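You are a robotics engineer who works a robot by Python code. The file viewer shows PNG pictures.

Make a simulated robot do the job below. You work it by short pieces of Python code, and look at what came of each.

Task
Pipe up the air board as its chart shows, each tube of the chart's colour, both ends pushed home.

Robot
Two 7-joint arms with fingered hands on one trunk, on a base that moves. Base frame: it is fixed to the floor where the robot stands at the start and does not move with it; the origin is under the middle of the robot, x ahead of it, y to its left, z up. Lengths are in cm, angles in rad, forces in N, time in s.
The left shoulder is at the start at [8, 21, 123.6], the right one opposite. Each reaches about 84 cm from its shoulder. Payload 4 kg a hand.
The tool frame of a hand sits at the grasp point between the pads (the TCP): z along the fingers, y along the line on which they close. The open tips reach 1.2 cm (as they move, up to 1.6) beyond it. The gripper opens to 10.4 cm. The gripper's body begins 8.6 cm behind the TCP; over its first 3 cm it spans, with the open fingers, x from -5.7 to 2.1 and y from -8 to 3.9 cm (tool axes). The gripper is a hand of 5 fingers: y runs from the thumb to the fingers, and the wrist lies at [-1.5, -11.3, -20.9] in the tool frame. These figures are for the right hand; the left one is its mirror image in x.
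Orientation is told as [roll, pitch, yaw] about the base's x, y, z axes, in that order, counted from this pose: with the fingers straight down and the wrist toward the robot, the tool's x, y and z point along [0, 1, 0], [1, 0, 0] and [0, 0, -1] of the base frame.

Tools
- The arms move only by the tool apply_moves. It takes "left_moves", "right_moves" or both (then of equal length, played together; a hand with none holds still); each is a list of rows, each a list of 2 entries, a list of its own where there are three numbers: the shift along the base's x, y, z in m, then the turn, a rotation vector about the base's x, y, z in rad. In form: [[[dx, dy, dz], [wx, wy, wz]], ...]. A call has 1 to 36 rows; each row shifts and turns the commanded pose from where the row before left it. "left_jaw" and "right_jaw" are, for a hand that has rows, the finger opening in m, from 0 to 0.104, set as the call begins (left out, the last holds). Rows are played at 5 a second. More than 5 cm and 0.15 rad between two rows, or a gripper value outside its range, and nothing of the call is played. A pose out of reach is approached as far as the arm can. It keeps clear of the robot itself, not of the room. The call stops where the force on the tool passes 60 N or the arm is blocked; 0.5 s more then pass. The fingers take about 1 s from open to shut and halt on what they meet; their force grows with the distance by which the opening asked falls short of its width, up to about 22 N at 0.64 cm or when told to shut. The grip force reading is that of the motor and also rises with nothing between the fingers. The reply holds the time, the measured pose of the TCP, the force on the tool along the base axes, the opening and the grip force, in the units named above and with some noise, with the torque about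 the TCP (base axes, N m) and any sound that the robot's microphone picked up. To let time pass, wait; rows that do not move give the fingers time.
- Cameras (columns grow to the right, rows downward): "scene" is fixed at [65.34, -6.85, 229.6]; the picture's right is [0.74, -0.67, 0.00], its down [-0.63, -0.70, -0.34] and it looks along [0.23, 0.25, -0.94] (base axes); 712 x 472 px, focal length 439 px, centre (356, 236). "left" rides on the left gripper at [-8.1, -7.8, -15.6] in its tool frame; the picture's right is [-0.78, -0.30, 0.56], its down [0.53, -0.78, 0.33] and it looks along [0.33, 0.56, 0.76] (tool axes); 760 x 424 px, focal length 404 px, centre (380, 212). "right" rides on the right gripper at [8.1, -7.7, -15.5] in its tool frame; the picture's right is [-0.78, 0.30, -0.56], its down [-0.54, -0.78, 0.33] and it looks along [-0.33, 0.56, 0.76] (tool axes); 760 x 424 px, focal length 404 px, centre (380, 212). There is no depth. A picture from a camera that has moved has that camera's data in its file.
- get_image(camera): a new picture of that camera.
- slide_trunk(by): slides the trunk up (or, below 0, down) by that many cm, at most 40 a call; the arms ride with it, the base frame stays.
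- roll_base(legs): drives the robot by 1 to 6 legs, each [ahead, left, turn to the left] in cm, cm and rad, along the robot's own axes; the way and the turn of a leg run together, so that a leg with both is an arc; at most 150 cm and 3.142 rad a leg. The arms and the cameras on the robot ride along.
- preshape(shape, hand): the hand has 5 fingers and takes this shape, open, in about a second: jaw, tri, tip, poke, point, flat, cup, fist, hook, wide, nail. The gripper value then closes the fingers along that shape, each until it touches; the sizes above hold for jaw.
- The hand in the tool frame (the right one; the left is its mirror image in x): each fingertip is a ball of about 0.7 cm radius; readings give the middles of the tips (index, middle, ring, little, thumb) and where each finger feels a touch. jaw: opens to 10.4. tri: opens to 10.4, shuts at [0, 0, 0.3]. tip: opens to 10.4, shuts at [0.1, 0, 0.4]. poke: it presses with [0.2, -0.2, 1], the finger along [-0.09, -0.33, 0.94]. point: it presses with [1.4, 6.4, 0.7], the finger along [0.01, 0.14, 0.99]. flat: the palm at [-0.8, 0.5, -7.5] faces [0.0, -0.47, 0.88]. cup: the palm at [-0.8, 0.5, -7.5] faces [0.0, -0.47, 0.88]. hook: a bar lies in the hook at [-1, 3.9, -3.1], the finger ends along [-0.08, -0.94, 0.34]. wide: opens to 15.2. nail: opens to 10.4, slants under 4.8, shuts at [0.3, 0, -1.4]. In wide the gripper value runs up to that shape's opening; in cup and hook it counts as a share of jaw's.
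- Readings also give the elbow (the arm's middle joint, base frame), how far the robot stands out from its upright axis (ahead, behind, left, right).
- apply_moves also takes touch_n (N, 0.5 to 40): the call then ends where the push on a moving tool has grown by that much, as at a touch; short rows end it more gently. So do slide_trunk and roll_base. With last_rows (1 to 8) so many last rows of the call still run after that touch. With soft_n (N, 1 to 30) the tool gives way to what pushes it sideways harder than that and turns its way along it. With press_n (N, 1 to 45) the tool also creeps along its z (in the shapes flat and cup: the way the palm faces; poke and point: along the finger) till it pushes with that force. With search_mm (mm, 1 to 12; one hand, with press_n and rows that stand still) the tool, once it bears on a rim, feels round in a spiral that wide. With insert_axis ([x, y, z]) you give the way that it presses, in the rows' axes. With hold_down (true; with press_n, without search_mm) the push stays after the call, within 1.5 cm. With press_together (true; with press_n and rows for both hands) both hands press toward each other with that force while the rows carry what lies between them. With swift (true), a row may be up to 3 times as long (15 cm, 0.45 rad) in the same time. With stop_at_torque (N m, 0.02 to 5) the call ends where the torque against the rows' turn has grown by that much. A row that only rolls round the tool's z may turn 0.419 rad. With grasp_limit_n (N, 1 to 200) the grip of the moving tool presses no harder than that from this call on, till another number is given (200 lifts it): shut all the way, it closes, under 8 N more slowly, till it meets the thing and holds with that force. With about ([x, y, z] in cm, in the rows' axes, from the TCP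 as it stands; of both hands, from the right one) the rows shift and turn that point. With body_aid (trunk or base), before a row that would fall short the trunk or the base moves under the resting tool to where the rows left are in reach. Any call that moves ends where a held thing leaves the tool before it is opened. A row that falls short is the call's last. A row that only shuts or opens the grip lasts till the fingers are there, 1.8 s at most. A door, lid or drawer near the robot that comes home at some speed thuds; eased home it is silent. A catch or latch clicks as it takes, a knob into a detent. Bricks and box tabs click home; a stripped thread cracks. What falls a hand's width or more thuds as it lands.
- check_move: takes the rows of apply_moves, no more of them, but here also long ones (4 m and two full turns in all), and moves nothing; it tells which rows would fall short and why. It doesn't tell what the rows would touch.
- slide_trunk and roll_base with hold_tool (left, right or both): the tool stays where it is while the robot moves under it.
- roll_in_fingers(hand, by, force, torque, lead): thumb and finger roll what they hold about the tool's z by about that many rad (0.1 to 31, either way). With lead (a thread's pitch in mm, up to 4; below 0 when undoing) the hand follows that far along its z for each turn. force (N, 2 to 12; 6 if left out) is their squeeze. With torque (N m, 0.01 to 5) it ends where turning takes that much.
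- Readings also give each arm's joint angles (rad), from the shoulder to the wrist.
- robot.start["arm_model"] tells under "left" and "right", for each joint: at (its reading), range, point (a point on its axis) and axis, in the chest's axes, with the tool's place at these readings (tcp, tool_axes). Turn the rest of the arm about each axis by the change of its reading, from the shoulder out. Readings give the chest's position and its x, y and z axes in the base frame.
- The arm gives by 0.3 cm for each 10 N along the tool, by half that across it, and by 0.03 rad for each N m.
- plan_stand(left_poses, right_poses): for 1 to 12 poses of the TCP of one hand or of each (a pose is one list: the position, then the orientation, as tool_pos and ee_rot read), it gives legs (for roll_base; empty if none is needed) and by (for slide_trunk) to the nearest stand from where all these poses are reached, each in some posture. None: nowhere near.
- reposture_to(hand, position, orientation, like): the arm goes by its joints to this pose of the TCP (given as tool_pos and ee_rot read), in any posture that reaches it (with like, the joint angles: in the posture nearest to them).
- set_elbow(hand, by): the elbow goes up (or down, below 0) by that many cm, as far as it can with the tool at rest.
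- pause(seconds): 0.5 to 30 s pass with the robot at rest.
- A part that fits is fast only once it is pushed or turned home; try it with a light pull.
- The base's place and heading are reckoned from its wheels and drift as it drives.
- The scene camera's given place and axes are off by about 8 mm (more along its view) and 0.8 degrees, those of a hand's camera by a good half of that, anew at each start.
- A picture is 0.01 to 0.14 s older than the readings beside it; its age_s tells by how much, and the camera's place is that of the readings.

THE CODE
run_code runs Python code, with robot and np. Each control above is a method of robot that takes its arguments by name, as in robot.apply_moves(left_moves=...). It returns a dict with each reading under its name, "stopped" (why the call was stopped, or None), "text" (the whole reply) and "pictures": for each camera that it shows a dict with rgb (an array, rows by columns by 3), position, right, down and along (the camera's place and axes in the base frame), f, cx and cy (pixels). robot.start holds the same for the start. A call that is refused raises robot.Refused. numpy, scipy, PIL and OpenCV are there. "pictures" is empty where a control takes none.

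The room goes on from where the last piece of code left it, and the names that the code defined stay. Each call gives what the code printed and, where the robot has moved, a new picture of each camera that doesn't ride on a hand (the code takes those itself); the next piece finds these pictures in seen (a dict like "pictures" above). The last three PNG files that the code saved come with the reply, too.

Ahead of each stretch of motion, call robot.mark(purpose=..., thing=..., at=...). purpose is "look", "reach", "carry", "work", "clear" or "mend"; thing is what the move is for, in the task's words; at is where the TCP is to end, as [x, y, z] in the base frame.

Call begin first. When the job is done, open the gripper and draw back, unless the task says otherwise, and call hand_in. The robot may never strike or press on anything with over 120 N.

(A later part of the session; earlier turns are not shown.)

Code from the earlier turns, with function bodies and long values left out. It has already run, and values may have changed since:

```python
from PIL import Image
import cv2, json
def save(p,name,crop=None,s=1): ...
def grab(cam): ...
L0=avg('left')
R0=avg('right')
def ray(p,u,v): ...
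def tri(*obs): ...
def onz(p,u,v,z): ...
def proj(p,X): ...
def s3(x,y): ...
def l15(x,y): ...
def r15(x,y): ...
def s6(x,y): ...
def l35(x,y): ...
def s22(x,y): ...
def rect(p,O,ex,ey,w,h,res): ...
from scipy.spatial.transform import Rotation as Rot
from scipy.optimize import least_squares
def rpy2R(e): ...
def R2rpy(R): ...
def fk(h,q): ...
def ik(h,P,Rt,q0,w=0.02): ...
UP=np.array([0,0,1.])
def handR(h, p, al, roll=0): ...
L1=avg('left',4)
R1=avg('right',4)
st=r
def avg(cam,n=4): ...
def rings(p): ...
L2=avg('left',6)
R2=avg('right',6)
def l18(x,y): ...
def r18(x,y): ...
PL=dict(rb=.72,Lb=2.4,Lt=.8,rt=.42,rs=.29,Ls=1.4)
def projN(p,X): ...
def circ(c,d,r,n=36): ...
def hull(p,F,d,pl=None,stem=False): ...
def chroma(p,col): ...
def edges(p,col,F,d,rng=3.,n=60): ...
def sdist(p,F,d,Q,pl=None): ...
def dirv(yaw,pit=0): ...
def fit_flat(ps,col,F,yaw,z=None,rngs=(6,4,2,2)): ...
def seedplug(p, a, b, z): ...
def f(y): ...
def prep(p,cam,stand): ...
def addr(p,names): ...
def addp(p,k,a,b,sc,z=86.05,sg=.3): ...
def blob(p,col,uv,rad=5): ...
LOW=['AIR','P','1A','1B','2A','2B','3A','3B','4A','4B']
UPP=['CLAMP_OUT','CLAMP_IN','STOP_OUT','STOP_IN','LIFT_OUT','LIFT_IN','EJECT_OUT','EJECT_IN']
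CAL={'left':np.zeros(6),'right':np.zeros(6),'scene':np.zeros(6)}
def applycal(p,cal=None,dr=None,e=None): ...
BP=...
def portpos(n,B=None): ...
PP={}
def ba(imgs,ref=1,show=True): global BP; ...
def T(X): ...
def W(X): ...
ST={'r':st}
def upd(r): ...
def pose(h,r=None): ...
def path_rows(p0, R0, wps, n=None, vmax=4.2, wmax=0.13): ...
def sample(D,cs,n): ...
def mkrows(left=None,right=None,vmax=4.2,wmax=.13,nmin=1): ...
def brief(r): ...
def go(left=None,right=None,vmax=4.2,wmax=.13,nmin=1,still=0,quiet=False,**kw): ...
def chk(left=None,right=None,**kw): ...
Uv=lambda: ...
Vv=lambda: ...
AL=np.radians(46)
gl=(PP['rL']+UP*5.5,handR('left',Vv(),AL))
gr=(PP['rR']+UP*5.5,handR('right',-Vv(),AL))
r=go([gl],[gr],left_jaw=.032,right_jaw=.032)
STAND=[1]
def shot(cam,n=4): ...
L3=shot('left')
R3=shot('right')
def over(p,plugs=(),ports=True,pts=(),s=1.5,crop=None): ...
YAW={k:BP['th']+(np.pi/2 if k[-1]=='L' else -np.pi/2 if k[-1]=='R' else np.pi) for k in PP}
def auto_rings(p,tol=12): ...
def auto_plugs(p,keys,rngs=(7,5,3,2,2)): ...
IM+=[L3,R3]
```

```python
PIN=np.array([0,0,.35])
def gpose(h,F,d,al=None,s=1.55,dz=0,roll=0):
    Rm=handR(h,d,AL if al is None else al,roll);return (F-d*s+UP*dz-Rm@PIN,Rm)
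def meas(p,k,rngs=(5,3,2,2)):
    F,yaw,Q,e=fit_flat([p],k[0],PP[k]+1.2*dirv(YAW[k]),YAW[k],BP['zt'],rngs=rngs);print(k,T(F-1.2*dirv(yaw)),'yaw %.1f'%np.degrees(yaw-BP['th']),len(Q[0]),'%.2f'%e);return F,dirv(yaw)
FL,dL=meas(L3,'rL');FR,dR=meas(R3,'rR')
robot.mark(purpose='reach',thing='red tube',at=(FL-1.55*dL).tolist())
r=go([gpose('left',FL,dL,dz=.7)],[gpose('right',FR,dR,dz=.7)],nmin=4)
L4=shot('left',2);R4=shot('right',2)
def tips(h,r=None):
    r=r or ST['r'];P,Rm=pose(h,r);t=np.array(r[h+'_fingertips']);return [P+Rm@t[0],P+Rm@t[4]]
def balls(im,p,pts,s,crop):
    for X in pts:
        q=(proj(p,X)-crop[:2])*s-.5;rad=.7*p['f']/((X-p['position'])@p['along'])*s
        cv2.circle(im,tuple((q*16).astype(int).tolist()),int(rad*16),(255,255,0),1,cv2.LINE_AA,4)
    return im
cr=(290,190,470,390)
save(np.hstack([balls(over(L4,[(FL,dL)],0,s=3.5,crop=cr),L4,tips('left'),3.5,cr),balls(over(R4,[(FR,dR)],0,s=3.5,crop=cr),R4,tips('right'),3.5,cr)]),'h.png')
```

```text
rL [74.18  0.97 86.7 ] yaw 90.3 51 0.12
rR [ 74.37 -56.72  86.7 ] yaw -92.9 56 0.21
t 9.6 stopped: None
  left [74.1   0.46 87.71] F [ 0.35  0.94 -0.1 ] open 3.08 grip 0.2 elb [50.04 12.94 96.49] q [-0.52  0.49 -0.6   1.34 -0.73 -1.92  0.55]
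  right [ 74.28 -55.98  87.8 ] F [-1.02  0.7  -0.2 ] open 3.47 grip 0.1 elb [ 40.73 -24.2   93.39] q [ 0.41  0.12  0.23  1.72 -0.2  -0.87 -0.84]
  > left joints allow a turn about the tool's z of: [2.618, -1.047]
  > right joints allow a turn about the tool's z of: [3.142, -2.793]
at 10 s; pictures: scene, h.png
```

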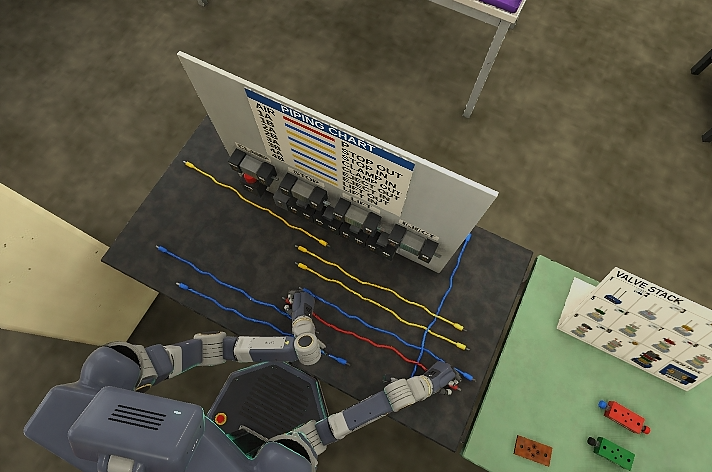

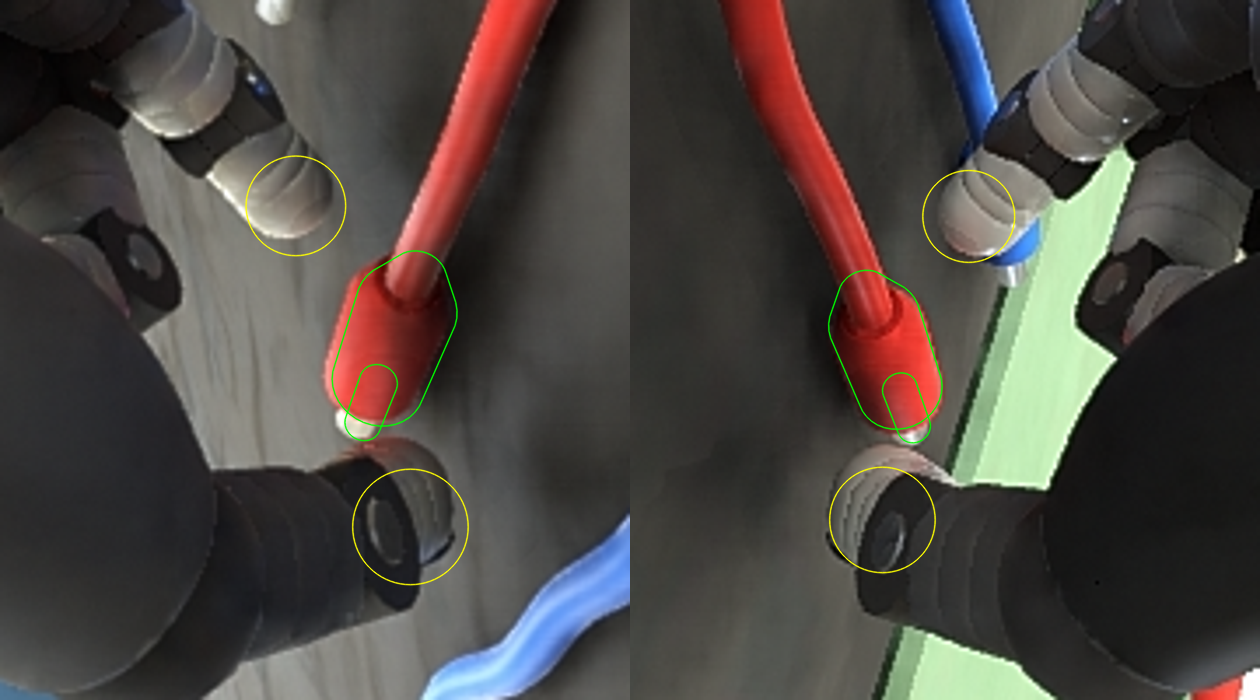

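```python
for h,p,rr in (('left',L2,st),('left',L4,ST['r']),('right',R2,st),('right',R4,ST['r'])):
    P,Rm=pose(h,rr);print(h,Rm.T@(p['nom'][0]-P),(Rm.T@p['nom'][1]).T.ravel().round(4).tolist())
for h,p in (('left',L4),('right',R4)):
    q=grab(h);print(q['position']-p['nom'][0],(q['along']-p['nom'][1][:,2])*1000,q['age_s'])
print(robot.get_image(camera='left')['text'])
L4=shot('left');R4=shot('right')
auto_rings(L4);auto_plugs(L4,['rL','b2L','y2L']);auto_plugs(R4,['rR'])
IM+=[L4,R4];ba(IM)
print(ST['r']['left_fingertips'],ST['r']['right_fingertips'])
FL,dL=meas(L4,'rL');FR,dR=meas(R4,'rR')
save(np.hstack([balls(over(L4,[(FL,dL)],0,s=3.5,crop=cr),L4,tips('left'),3.5,cr),balls(over(R4,[(FR,dR)],0,s=3.5,crop=cr),R4,tips('right'),3.5,cr)]),'h.png')
```

```text
left [ -8.11  -7.71 -15.84] [-0.7761, -0.2967, 0.5565, 0.5356, -0.7759, 0.3333, 0.3329, 0.5567, 0.761]
left [ -8.07  -7.55 -15.62] [-0.7766, -0.2953, 0.5565, 0.5337, -0.7777, 0.3322, 0.3347, 0.555, 0.7616]
right [  8.06  -7.58 -15.55] [-0.7763, 0.2972, -0.5558, -0.5347, -0.7775, 0.331, -0.3338, 0.5542, 0.7626]
right [  8.01  -7.61 -15.52] [-0.7773, 0.295, -0.5558, -0.5336, -0.777, 0.3339, -0.3333, 0.5561, 0.7613]
[0. 0. 0.] [ 0.   -0.04  0.04] 0.037
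[0. 0. 0.] [0.03 0.01 0.01] 0.023
taken
left rings ['1B', '2A', 'STOP_OUT']
rL [74.39  1.28 86.7 ] yaw 91.0 39 0.21
b2L [79.84 -1.97 86.7 ] yaw 88.7 32 0.11
y2L [86.93  3.7  86.7 ] yaw 89.6 36 0.31
rR [ 74.37 -56.89  86.7 ] yaw -93.1 37 0.25
left 0 13 rms 0.19 max 0.48 [ 0.03 -0.02 -0.  ] [ 0.13 -0.05  0.09]
right 0 5 rms 0.07 max 0.17 [-0.03  0.02 -0.02] [0.3  0.75 0.31]
left 1 9 rms 0.05 max 0.13 [-0.01  0.02 -0.03] [0.08 0.09 0.73]
right 1 12 rms 0.11 max 0.23 [0.02 0.   0.03] [-0.04 -0.47 -0.25]
scene 1 15 rms 0.39 max 0.96 [ 0. -0. -0.] [-0.05 -0.   -0.06]
left 1 10 rms 0.11 max 0.30 [0.01 0.01 0.05] [ 0.09  0.62 -0.74]
right 1 2 rms 0.04 max 0.08 [-0.   -0.01  0.01] [-0.14 -0.11 -0.1 ]
left 1 5 rms 0.14 max 0.25 [-0.04 -0.03 -0.03] [-0.43 -0.05  0.06]
right 1 1 rms 0.05 max 0.07 [ 0.01  0.01 -0.01] [ 0.07 -0.01  0.17]
{'th': '0.356+-0.002', 'ul': '100.246+-0.322', 'uu': '100.273+-0.319', 'zl': '93.993+-0.089', 'zu': '107.499+-0.106', 'vl': '13.156+-0.212', 'dl': '4.809+-0.012', 'vu': '32.281+-0.204', 'du': '18.028+-0.048', 'wu': '10.003+-0.029', 'vair': '30.298+-0.214', 'uair': '100.260+-0.322', 'vp': '18.271+-0.211', 'zt': '86.741+-0.083'}
left [0.11 0.21 0.53] [ 0.13 -0.15  0.44] sd [0.12 0.25 0.22]
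right [-0.11 -0.5  -1.15] [-0.35 -0.35 -0.3 ] sd [0.16 0.26 0.2 ]
scene [ 0.81  0.44 -0.03] [-0.31  0.5   0.36] sd [0.93 0.86 0.47]
{0: array([-0.33, -0.47,  0.01]), 1: array([0., 0., 0.])}
[[-0.02, 2.33, 0.4], [1.0, -0.35, -4.71], [2.56, -0.73, -5.41], [3.55, -0.72, -6.24], [-0.07, -2.44, 0.32]] [[0.16, 2.37, 0.47], [-0.88, -0.35, -4.62], [-2.6, -0.73, -5.45], [-3.56, -0.76, -6.25], [-0.01, -2.43, 0.24]]
rL [74.15  0.91 86.74] yaw 89.9 38 0.21
rR [ 74.28 -56.61  86.74] yaw -92.7 37 0.25
at 10 s; pictures: h.png
```

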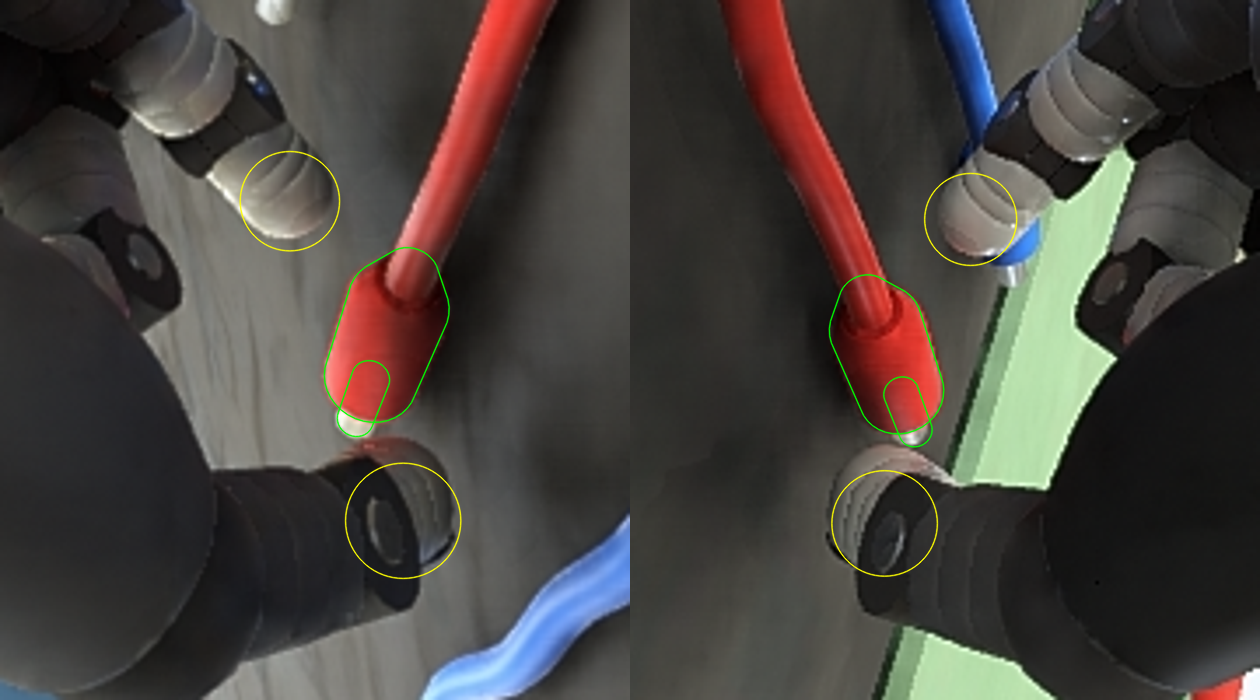

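```python
print(L0['nom'][0],L1['position'],R0['nom'][0],R1['position'])
r=go([gpose('left',FL,dL,dz=.03)],[gpose('right',FR,dR,dz=.03)],nmin=3,touch_n=4)
Z=[[0,0,0],[0,0,0]]
r=upd(robot.apply_moves(left_moves=[Z],right_moves=[Z],left_jaw=0,right_jaw=0));brief(r)
print(r['left_fingertips'],r['right_fingertips'])
L5=shot('left',2);R5=shot('right',2)
save(np.hstack([balls(over(L5,[(FL,dL)],0,s=3.5,crop=cr),L5,tips('left'),3.5,cr),balls(over(R5,[(FR,dR)],0,s=3.5,crop=cr),R5,tips('right'),3.5,cr)]),'h.png')
```

```text
[ 47.2   18.88 126.5 ] [ 47.35  18.81 126.57] [ 36.94  -3.12 118.57] [ 36.94  -3.08 118.56]
t 10.7 stopped: None
  left [74.19  0.17 87.17] F [-0.14 -0.37  0.3 ] open 3.1 grip 0.1 elb [49.77 13.02 96.11] q [-0.53  0.48 -0.6   1.33 -0.73 -1.9   0.56]
  right [ 74.28 -56.26  87.17] F [ 1.19 -1.4   2.2 ] open 3.37 grip 10.4 elb [ 40.89 -23.95  93.57] q [ 0.41  0.12  0.23  1.7  -0.22 -0.85 -0.82]
  > left_touch: [[-0.27, 2.47, 1.24], -, -, -, [-0.33, -2.8, 1.15]]
  > right_touch: [[0.34, 2.53, 1.21], -, -, -, [0.28, -2.59, 1.22]]
  > left joints allow a turn about the tool's z of: [2.618, -1.047]
  > right joints allow a turn about the tool's z of: [3.142, -2.793]
t 11.4 stopped: None
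  left [74.21  0.18 87.18] F [-0.    0.85  1.9 ] open 1.48 grip 0.0 elb [49.77 13.02 96.11] q [-0.53  0.48 -0.6   1.33 -0.73 -1.9   0.56]
  right [ 74.27 -56.24  87.12] F [0.62 0.52 2.2 ] open 2.01 grip 19.3 elb [ 40.89 -23.95  93.57] q [ 0.41  0.12  0.23  1.7  -0.22 -0.85 -0.82]
  > left_mean force: [0.03, -0.06, 1.04]
  > left_touch: [[-0.34, 1.81, 1.32], -, -, -, [-0.17, -1.56, 0.99]]
  > right_mean force: [0.39, -0.08, 2.12]
  > right_touch: [[0.24, 0.88, 0.26], -, -, -, [0.07, -0.5, 0.11]]
  > left joints allow a turn about the tool's z of: [2.618, -1.047]
  > right joints allow a turn about the tool's z of: [3.142, -2.793]
[[0.0, 1.61, 0.39], [1.0, -0.35, -4.71], [2.56, -0.73, -5.41], [3.55, -0.72, -6.24], [0.03, -1.4, 0.25]] [[0.15, 1.15, 0.2], [-0.95, -0.47, -5.47], [-2.45, -0.73, -6.26], [-3.62, -0.75, -6.78], [0.02, -1.0, -0.05]]
at 12 s; pictures: scene, h.png
```

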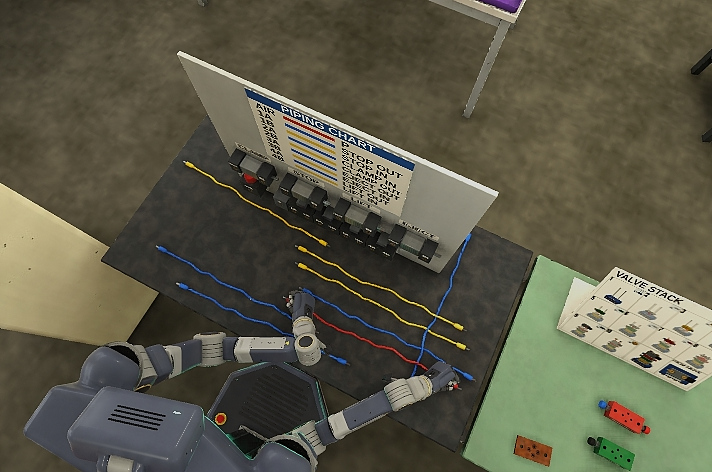

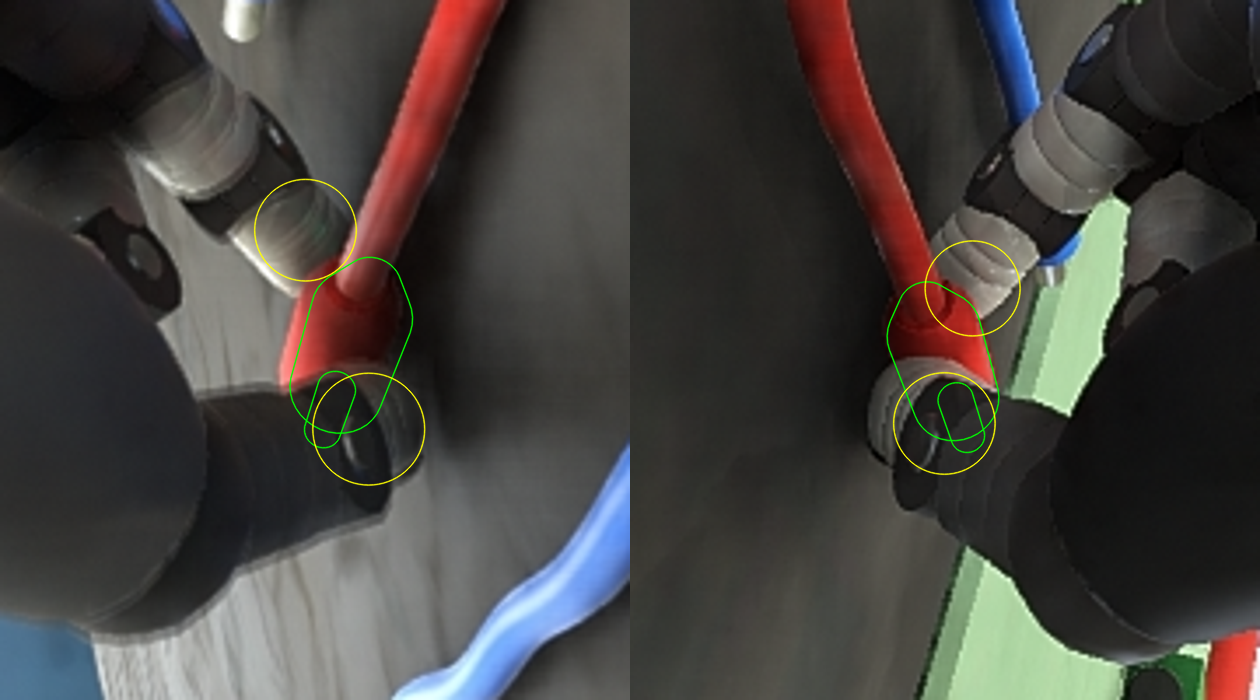

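```python
L5=shot('left',2);R5=shot('right',2)
PLf,RLf=pose('left');PRf,RRf=pose('right')
robot.mark(purpose='carry',thing='red tube',at=(portpos('P')-Uv()*6).tolist())
r=go([(PLf+UP*5+Vv()*-.5,RLf)],[(PRf+UP*5+Vv()*1.5,RRf)],nmin=3)
print(r['left_fingertips'],r['right_fingertips'])
L6=shot('left',2);R6=shot('right',2)
def carry(F,d,P0,R0,h): P,Rm=pose(h);return P+Rm@R0.T@(F-P0),Rm@R0.T@d
a=np.hstack([over(L5,[(FL,dL)],0,s=3,crop=cr),over(R5,[(FR,dR)],0,s=3,crop=cr)])
b=np.hstack([over(L6,[carry(FL,dL,PLf,RLf,'left')],0,s=3,crop=cr),over(R6,[carry(FR,dR,PRf,RRf,'right')],0,s=3,crop=cr)])
save(np.vstack([a,b]),'h.png')
```

```text
t 12.7 stopped: None
  left [74.26 -0.19 92.21] F [ 0.16 -1.02 -0.6 ] open 0.68 grip 10.6 elb [51.68 11.93 96.94] q [-0.53  0.55 -0.59  1.42 -0.74 -2.    0.45]
  right [ 74.43 -54.7   92.01] F [-0.22 -0.02  0.  ] open 1.53 grip 9.9 elb [ 42.17 -24.82  93.43] q [ 0.39  0.16  0.21  1.83 -0.24 -1.03 -0.82]
  > left_touch: [[-0.19, 0.76, 0.5], -, -, -, [-0.13, -0.62, 0.44]]
  > right_touch: [[0.27, 0.75, 0.39], -, -, -, [0.17, -0.56, 0.2]]
  > left joints allow a turn about the tool's z of: [1.047, -1.222]
  > right joints allow a turn about the tool's z of: [3.316, -2.443]
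[[-0.11, 1.21, 0.36], [0.89, -0.29, -5.58], [2.48, -0.68, -6.44], [3.62, -0.69, -6.94], [-0.01, -1.08, 0.26]] [[0.05, 1.18, 0.37], [-0.91, -0.19, -5.93], [-2.55, -0.38, -6.6], [-3.63, -0.54, -7.07], [0.03, -1.14, 0.24]]
at 13 s; pictures: scene, h.png
```

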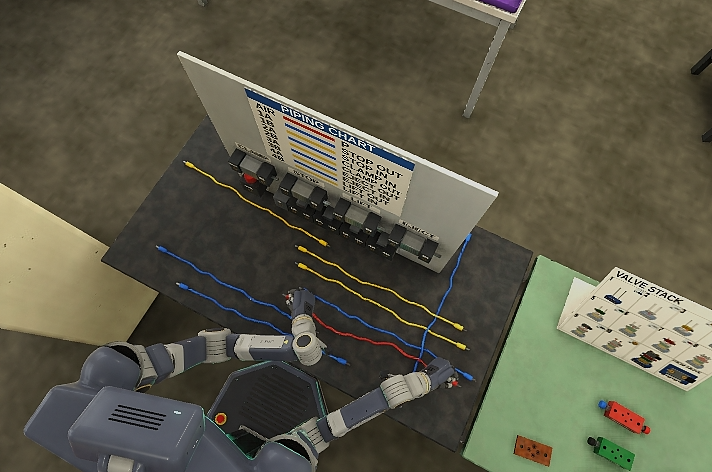

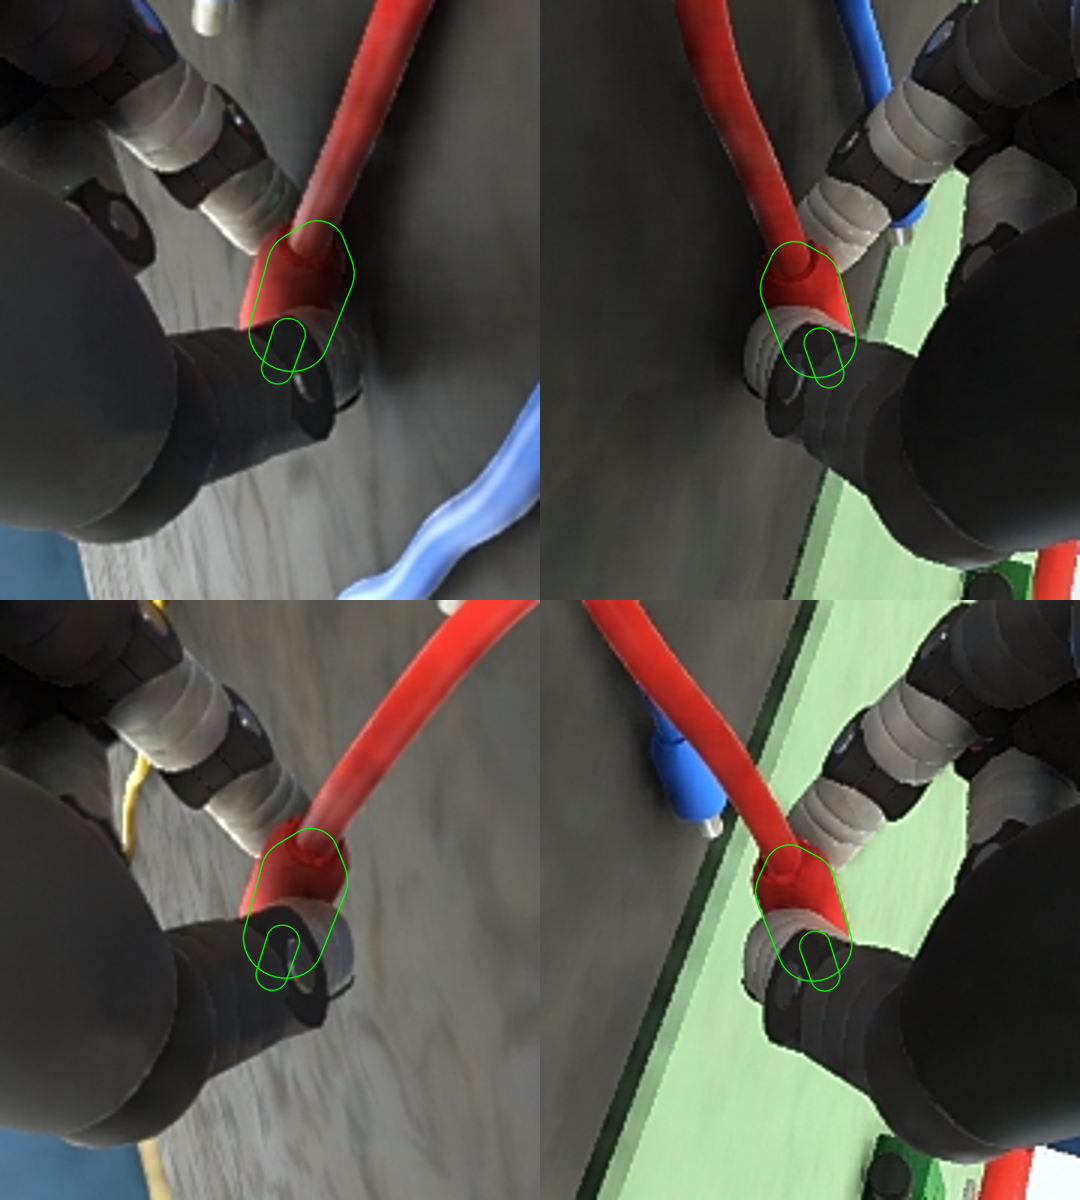

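```python
HELD={}
def sethold(h,al=None,s=1.55):
    al=AL if al is None else al
    d=handR(h,Uv(),al).T@Uv();HELD[h]=dict(F=PIN+s*d+np.array([0,0,.05]),d=d,al=al)
sethold('left');sethold('right')
def ppose(h,Fw,dw=None,roll=0):
    # hand pose that puts the held plug's body front at Fw, pointing along dw
    dw=Uv() if dw is None else dw;H=HELD[h];Rm=handR(h,dw,H['al'],roll);d=Rm@H['d'];ax=np.cross(d,dw);s=np.linalg.norm(ax)
    if s>1e-9: Rm=Rot.from_rotvec(ax/s*np.arcsin(s)).as_matrix()@Rm
    return (Fw-Rm@H['F'],Rm)
def yawd(deg,pit=0): return dirv(BP['th']+np.radians(deg),np.radians(pit))
wl=[ppose('left',W([75,12,104]),yawd(60)),ppose('left',W([81,28,104]),yawd(15)),ppose('left',portpos('AIR')-Uv()*5+UP*.5)]
wr=[ppose('right',W([75,-32,104]),yawd(-60)),ppose('right',W([81,6,104]),yawd(-15)),ppose('right',portpos('P')-Uv()*5+UP*.5)]
chk(wl,wr)
```

```text
22 rows: every row is in reach
left fingertips at the last pose, as now bent (base frame): [[77.6, 59.8, 94.2], [73.6, 60.0, 99.3], [74.0, 60.5, 100.9], [74.5, 60.6, 102.1], [76.8, 62.0, 94.4]]
right fingertips at the last pose, as now bent (base frame): [[80.9, 51.0, 94.4], [77.8, 48.4, 99.4], [78.4, 48.4, 101.0], [78.9, 48.5, 102.3], [81.7, 48.8, 94.5]]
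at 13 s; pictures: scene
```

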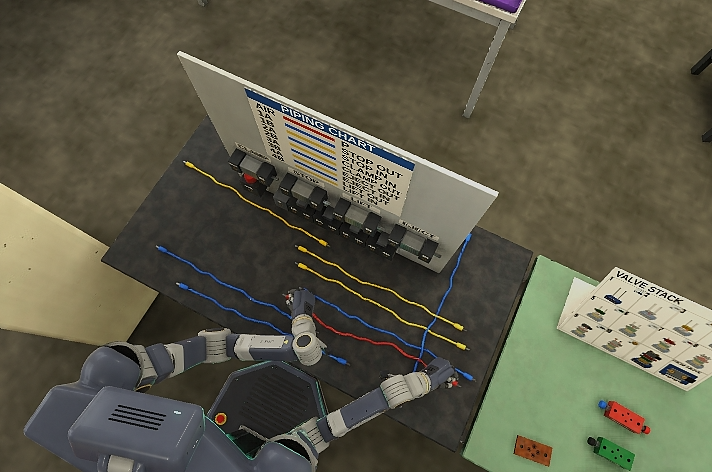

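```python
HS=np.array([[0,1.3,.3,.8],[0,-1.3,.3,.8],[.3,3.3,-2.8,1],[.7,3,-6.5,1.5],[-1.2,2.7,-3,1],[-2.8,2.5,-3.5,1],[-4.3,2.5,-4.2,1],[-4.3,1.5,-8,1.5],[-1.5,-1,-10,4.3],[0,-3.3,-3.5,1.4],[.3,-4,-8,2.2],[-1.5,-6,-15,4.5],[-1.5,-11.3,-20.9,6.5],[8.1,-7.7,-15.5,3]])
def hs(h,P,Rm): return P+(HS[:,:3]*[1 if h=='right' else -1,1,1])@Rm.T
def boxd(X,lo,hi): d=np.maximum(np.array(lo)-X,X-np.array(hi));return np.linalg.norm(np.maximum(d,0),axis=1)+np.minimum(d.max(1),0)
def clear(left=None,right=None,**kw):
    rows=mkrows(left,right,**kw);n=len(list(rows.values())[0]);cur={h:pose(h) for h in ('left','right')};out=[];c=BP['vu']-32
    for i in range(n):
        for h in cur:
            if h+'_moves' in rows: m=rows[h+'_moves'][i];cur[h]=(cur[h][0]+np.array(m[0])*100,Rot.from_rotvec(m[1]).as_matrix()@cur[h][1])
        A=hs('left',*cur['left']);B=hs('right',*cur['right']);dd=(np.linalg.norm(A[:,None]-B[None],axis=2)-HS[:,3][:,None]-HS[:,3][None]).min()
        X=np.array([T(x) for x in np.vstack([A,B])]);rr=np.r_[HS[:,3],HS[:,3]];u0=BP['ul']
        bd=np.minimum(boxd(X,[u0,c-36,90],[u0+7,c+36,112]),boxd(X,[u0+5,c-39.5,86],[u0+8,c+39.5,148]))-rr
        out.append([dd,bd.min(),(X[:,2]-rr-86.08)[2:].min(),np.linalg.norm(cur['left'][0]-cur['right'][0])])
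    out=np.array(out);print(n,'rows; min hand-hand %.1f, board %.1f, table %.1f; max sep %.1f'%(out[:,0].min(),out[:,1].min(),out[:,2].min(),out[:,3].max()));return out
o=clear(wl,wr)
assert o[:,0].min()>1.5 and o[:,3].max()<56
r=go(wl,wr)
L7=shot('left');R7=shot('right')
def held(h): P,Rm=pose(h);return P+Rm@HELD[h]['F'],Rm@HELD[h]['d']
save(np.vstack([over(L7,[held('left'),held('right')]),over(R7,[held('left'),held('right')])]),'h.png')
```

```text
22 rows; min hand-hand 3.0, board 5.8, table 5.7; max sep 53.8
t 15.3 stopped: stopped in row 9 (right hand): the held thing left the tool; the commanded pose is now the measured one
  left [ 74.66  12.24 104.12] F [0.16 0.15 0.6 ] open 0.76 grip 17.2 elb [45.32 18.31 93.96] q [-0.11  0.28 -0.45  2.27 -0.48 -1.71 -0.58]
  right [ 74.5  -29.38 104.21] F [ 0.69 -0.15 -0.5 ] open 0.03 grip 0.0 elb [ 42.39 -23.99  93.82] q [ 0.05  0.18 -0.1   2.38 -0.21 -1.59 -0.89]
  > left_touch: [[-0.15, 0.7, 0.49], -, -, -, [-0.04, -0.63, 0.42]]
  > left joints allow a turn about the tool's z of: [0.524, -3.665]
  > right joints allow a turn about the tool's z of: [4.189, -0.524]
  > heard: thud
  > stopped in row 9 (right hand): the held thing left the tool; the commanded pose is now the measured one
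at 17 s; pictures: scene, h.png
```

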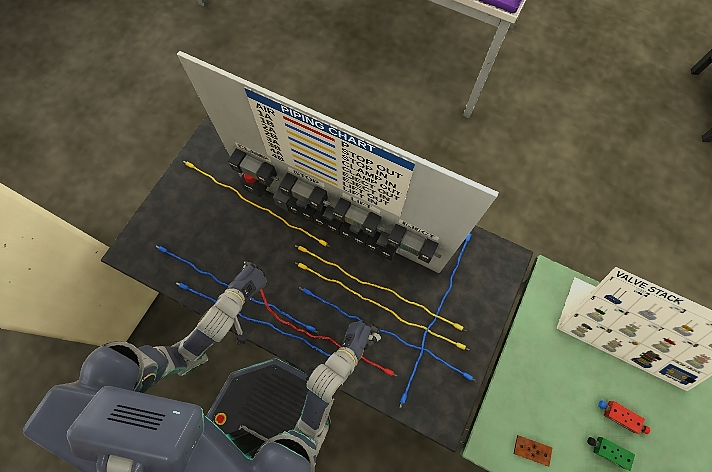

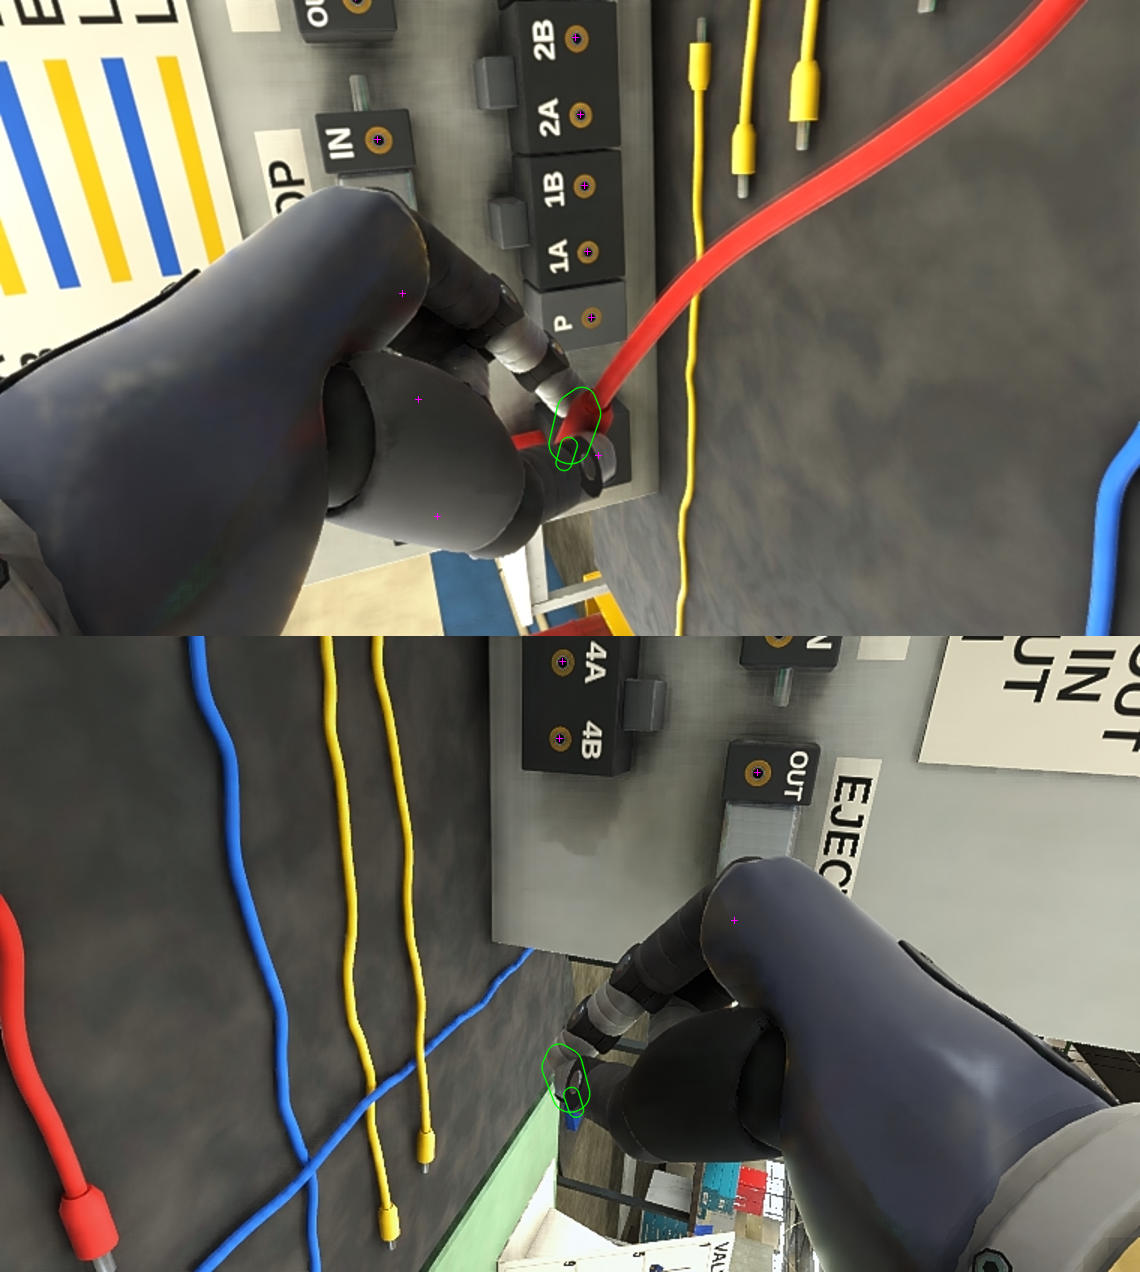

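```python
print(ST['r']['left_fingertips'],ST['r']['right_fingertips'])
L7=shot('left');R7=shot('right')
auto_rings(L7);auto_rings(R7);auto_plugs(L7,['y0R','y1L','y2L']);auto_plugs(R7,['y1R','y2R'])
IM+=[L7,R7];ba(IM,show=False);print({k:round(v,3) for k,v in BP.items()},CAL)
cr2=(310,200,450,350)
save(np.hstack([over(L6,[],0,s=5,crop=cr2),over(L7,[],0,s=5,crop=cr2)]),'h.png')
S=grab('scene');save(S,'s.png',(200,240,440,420),5)
```

```text
[[-0.15, 1.16, 0.31], [0.95, -0.15, -5.88], [2.56, -0.37, -6.58], [3.64, -0.51, -7.12], [-0.14, -1.18, 0.28]] [[0.2, 0.96, 0.42], [-0.85, -0.45, -4.73], [-2.48, -0.73, -5.56], [-3.58, -0.83, -6.11], [-0.07, -0.58, 0.22]]
left rings ['P', '1A', '1B', '2A', '2B', 'STOP_IN']
right rings ['4A', '4B', 'EJECT_OUT']
y0R [96.87  0.85 86.74] yaw -92.1 51 0.22
y1L [91.69  6.4  86.74] yaw 91.1 53 0.28
y2L [86.4   3.42 86.74] yaw 90.4 51 0.19
y1R [ 92.02 -51.63  86.74] yaw -92.3 49 0.37
y2R [ 86.62 -54.55  86.74] yaw -87.2 53 0.30
{'th': np.float64(0.356), 'ul': np.float64(100.401), 'uu': np.float64(100.42), 'zl': np.float64(93.974), 'zu': np.float64(107.475), 'vl': np.float64(13.202), 'dl': np.float64(4.806), 'vu': np.float64(32.313), 'du': np.float64(18.018), 'wu': np.float64(10.002), 'vair': np.float64(30.33), 'uair': np.float64(100.415), 'vp': np.float64(18.309), 'zt': np.float64(86.73)} {'left': array([ 0.05,  0.11,  0.65,  0.  , -0.  ,  0.01]), 'right': array([-0.1 , -0.65, -1.07, -0.01, -0.01, -0.  ]), 'scene': array([ 0.69,  0.41, -0.05, -0.  ,  0.01,  0.01])}
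at 17 s; pictures: h.png, s.png
```

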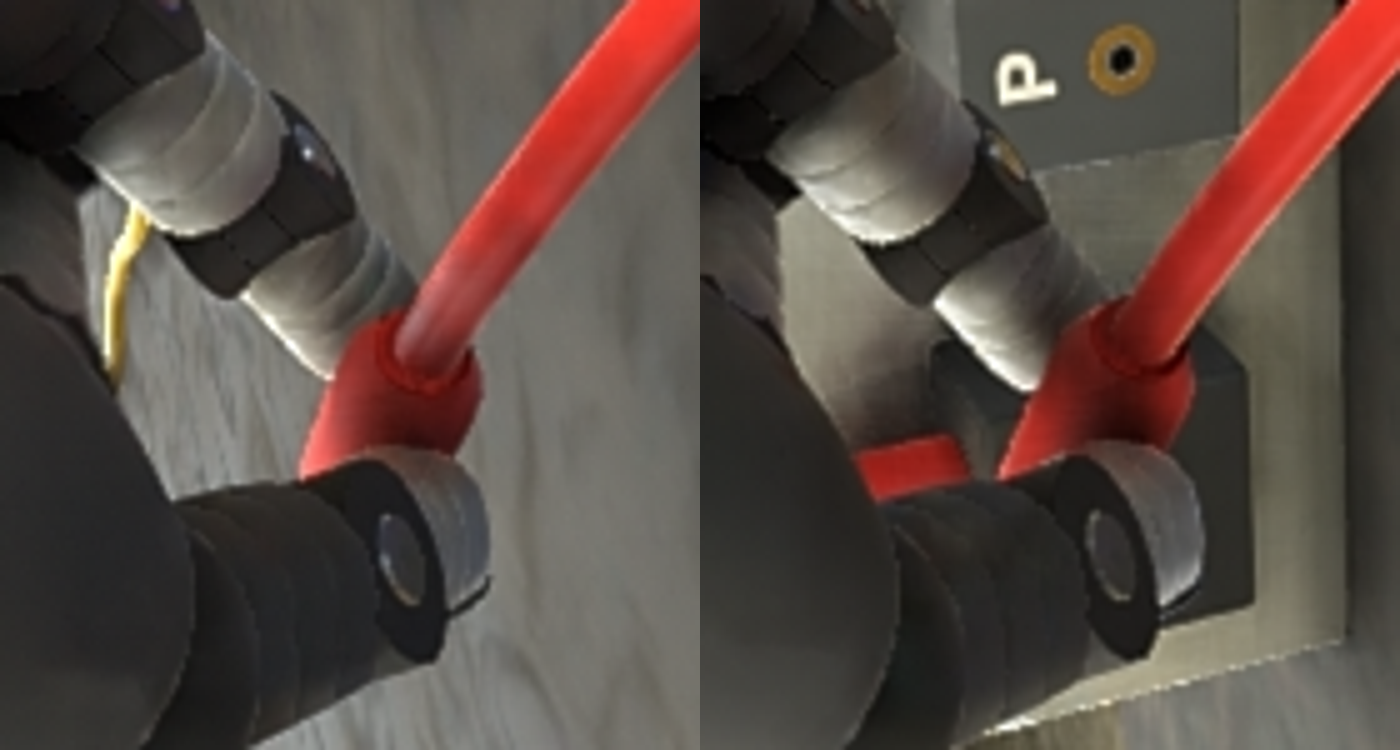

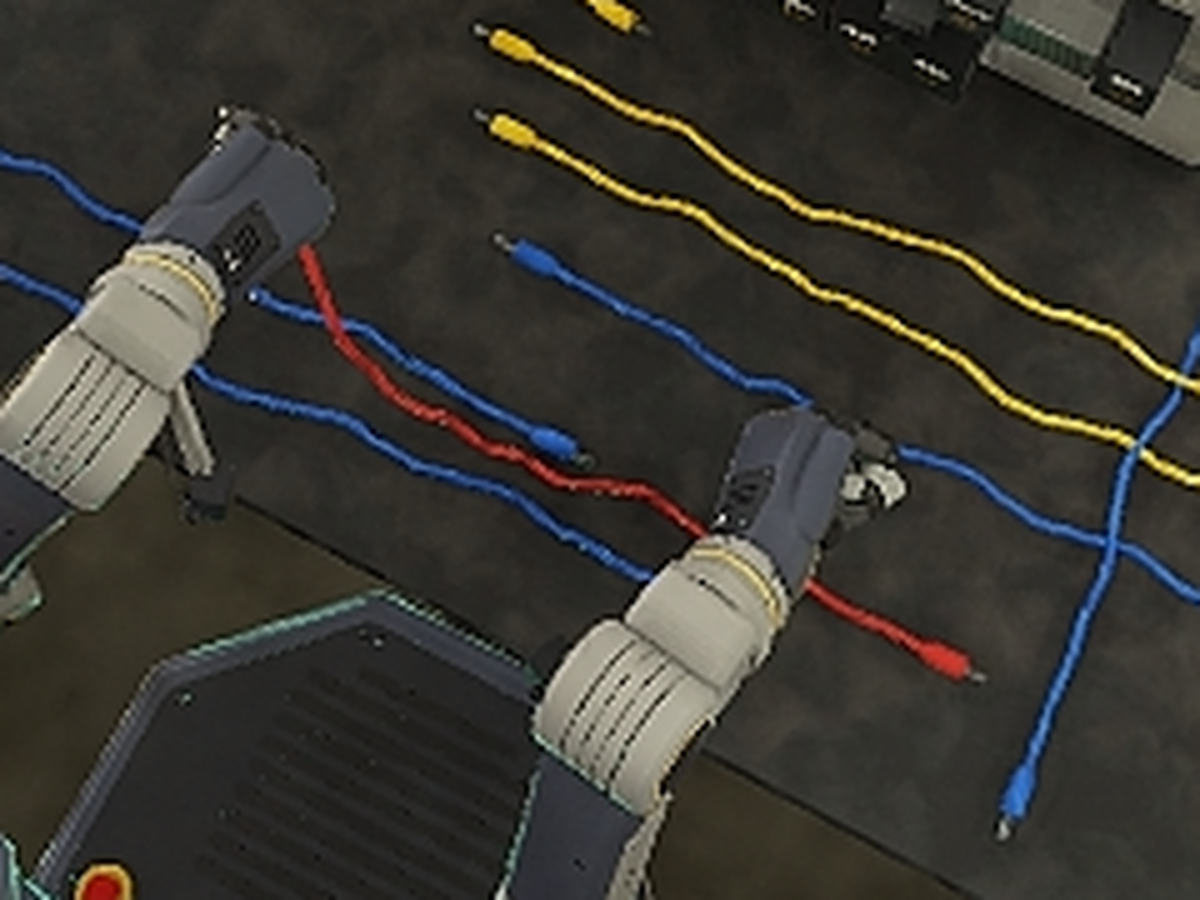

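```python
def fit_held(h,p,col,others=(),show=True,piv=None):
    P,Rm=pose(h);H=HELD[h];d0=H['d'];yv=np.array([0,1.,0]);n0=np.cross(d0,yv)*(1 if h=='right' else -1)   # n0: down or up
    if (Rm@n0)[2]<0: n0=-n0
    c0=np.array([.05 if h=='right' else -.05,.03,.42]) if piv is None else piv
    def mk(x):
        d=d0+x[0]*n0+x[1]*yv;d/=np.linalg.norm(d);return c0+x[2]*n0+x[3]*yv+x[4]*d,d
    x=np.array([0,0,0,0,(H['F']-c0)@d0]);x0=x.copy();ps=[p]+list(others)
    for rng in (5,4,3,2,2):
        F,d=mk(x);Q=[edges(q,col,P+Rm@F,Rm@d,rng,n=90) for q in ps]
        if len(Q[0]):  # drop edges against the thumb
            a=proj(p,P+Rm@(F-d*1.15));ax=proj(p,P+Rm@(F-d*2.5))-a;ax/=np.linalg.norm(ax);Q[0]=Q[0][(Q[0]-a)@ax>2]
        def f(y):
            F,d=mk(y);return np.r_[np.concatenate([sdist(q,P+Rm@F,Rm@d,e)/.6 for q,e in zip(ps,Q)]),y[0]/.3,y[1]/.04,y[2]/.1,y[3]/.07,(y[4]-x0[4])/.15]
        r=least_squares(f,x,loss='soft_l1',f_scale=1.5);x=r.x
    F,d=mk(x)
    if show: print(h,'pitch %.1f yaw %.1f up %.2f lat %.2f s %.2f'%(np.degrees(x[0]),np.degrees(x[1]),*x[2:]),[len(q) for q in Q],'res %.2f'%np.median(np.abs(r.fun)*.6))
    return F,d
PL.update(Lt=.7,rt=.38)
F,d=fit_held('left',L7,'r');P,Rm=pose('left')
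save(over(L7,[(P+Rm@F,Rm@d)],0,s=5,crop=cr2),'h.png')
F,yaw=seedplug(R7,(98/1.5,(1255-636)/1.5),(77/1.5,(1190-636)/1.5),BP['zt']);PP['rR_2']=F-1.2*dirv(yaw);YAW['rR_2']=yaw
FR,dR=meas(R7,'rR_2')
w=[gpose('right',FR,dR,s=1.35,dz=4),gpose('right',FR,dR,s=1.35,dz=.9)]
clear(right=w);chk(right=w)
```

```text
left pitch 5.7 yaw -1.4 up -0.24 lat -0.04 s 1.53 [36] res 0.21
rR_2 [ 69.17 -37.26  86.73] yaw -89.0 53 0.18
7 rows; min hand-hand 16.0, board 22.7, table 0.8; max sep 52.0
7 rows: every row is in reach
right fingertips at the last pose, as now bent (base frame): [[78.1, -10.4, 87.4], [76.1, -7.1, 92.4], [76.1, -7.9, 94.1], [76.1, -8.3, 95.4], [77.6, -10.9, 87.9]]
at 17 s; pictures: scene, h.png
```

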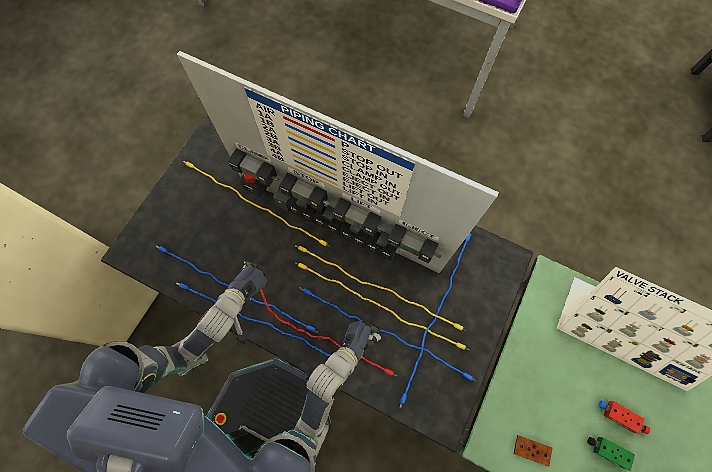

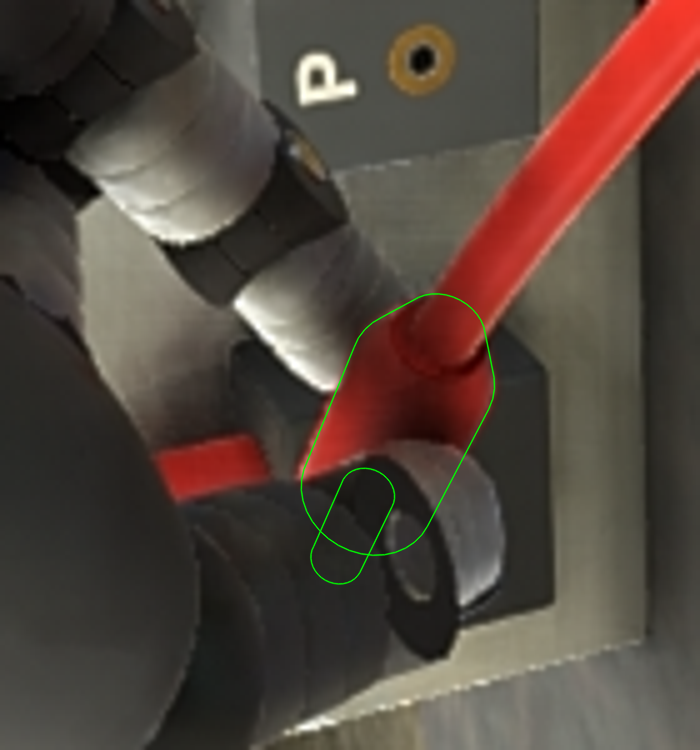

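```python
CIT={'left':[],'right':[]}
def shot(cam,n=3):
    p=applycal(prep(avg(cam,n),cam,STAND[0]))
    if cam!='scene':
        P,Rm=pose(cam);CIT[cam].append((Rm.T@(p['nom'][0]-P),Rm.T@p['nom'][1]))
    return p
for h,p,rr in (('left',L2,st),('right',R2,st),('left',L0,robot.start),('right',R0,robot.start),('left',L7,ST['r']),('right',R7,ST['r'])):
    P,Rm=pose(h,rr);CIT[h].append((Rm.T@(p['nom'][0]-P),Rm.T@p['nom'][1]))
def cit(h):
    o=np.mean([c[0] for c in CIT[h]]+[np.array([-8.1,-7.7,-15.6]) if h=='left' else np.array([8.1,-7.7,-15.55])]*3,0);Rm=Rot.from_matrix([c[1] for c in CIT[h]]).mean().as_matrix()
    return o+Rm@CAL[h][:3],Rm@Rot.from_rotvec(CAL[h][3:]).as_matrix()
def intool(p):
    q=dict(p);o,Rm=cit(p['cam']);q['position']=o;q['right'],q['down'],q['along']=Rm.T;return q
def campose(p):
    o,Rc=cit(p['cam']);Rm=np.array([p['right'],p['down'],p['along']]).T@Rc.T;return p['position']-Rm@o,Rm
robot.mark(purpose='mend',thing='red tube',at=(FR-1.35*dR).tolist())
r=go(right=w,right_jaw=.026)
R8=shot('right');L8=shot('left')
FR2,dR2=meas(R8,'rR_2');print(T(campose(R8)[0]),r['right_fingertips'])
save(np.hstack([over(L8,[],0,s=3.5,crop=cr),balls(over(R8,[(FR2,dR2)],0,s=3.5,crop=cr),R8,tips('right'),3.5,cr)]),'h.png')
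```

```text
t 19.0 stopped: None
  left [ 74.64  12.25 104.02] F [ 0.19 -0.07 -0.5 ] open 0.73 grip 10.1 elb [45.32 18.32 93.96] q [-0.12  0.28 -0.45  2.27 -0.48 -1.7  -0.58]
  right [ 68.9  -36.86  87.86] F [-0.    0.85 -0.1 ] open 2.8 grip 0.1 elb [ 28.15 -23.46  95.44] q [ 0.07 -0.3  -0.1   2.07 -0.75 -1.07 -0.16]
  > left_touch: [[-0.07, 0.71, 0.45], -, -, -, [-0.1, -0.56, 0.43]]
  > right joints allow a turn about the tool's z of: [1.745, -1.396]
rR_2 [ 69.29 -37.21  86.73] yaw -88.6 49 0.11
[ 69.06 -36.76  87.89] [[0.03, 1.96, 0.4], [-0.77, -0.37, -4.64], [-2.51, -0.69, -5.39], [-3.67, -0.77, -6.22], [0.04, -2.09, 0.24]]
at 19 s; pictures: scene, h.png
```

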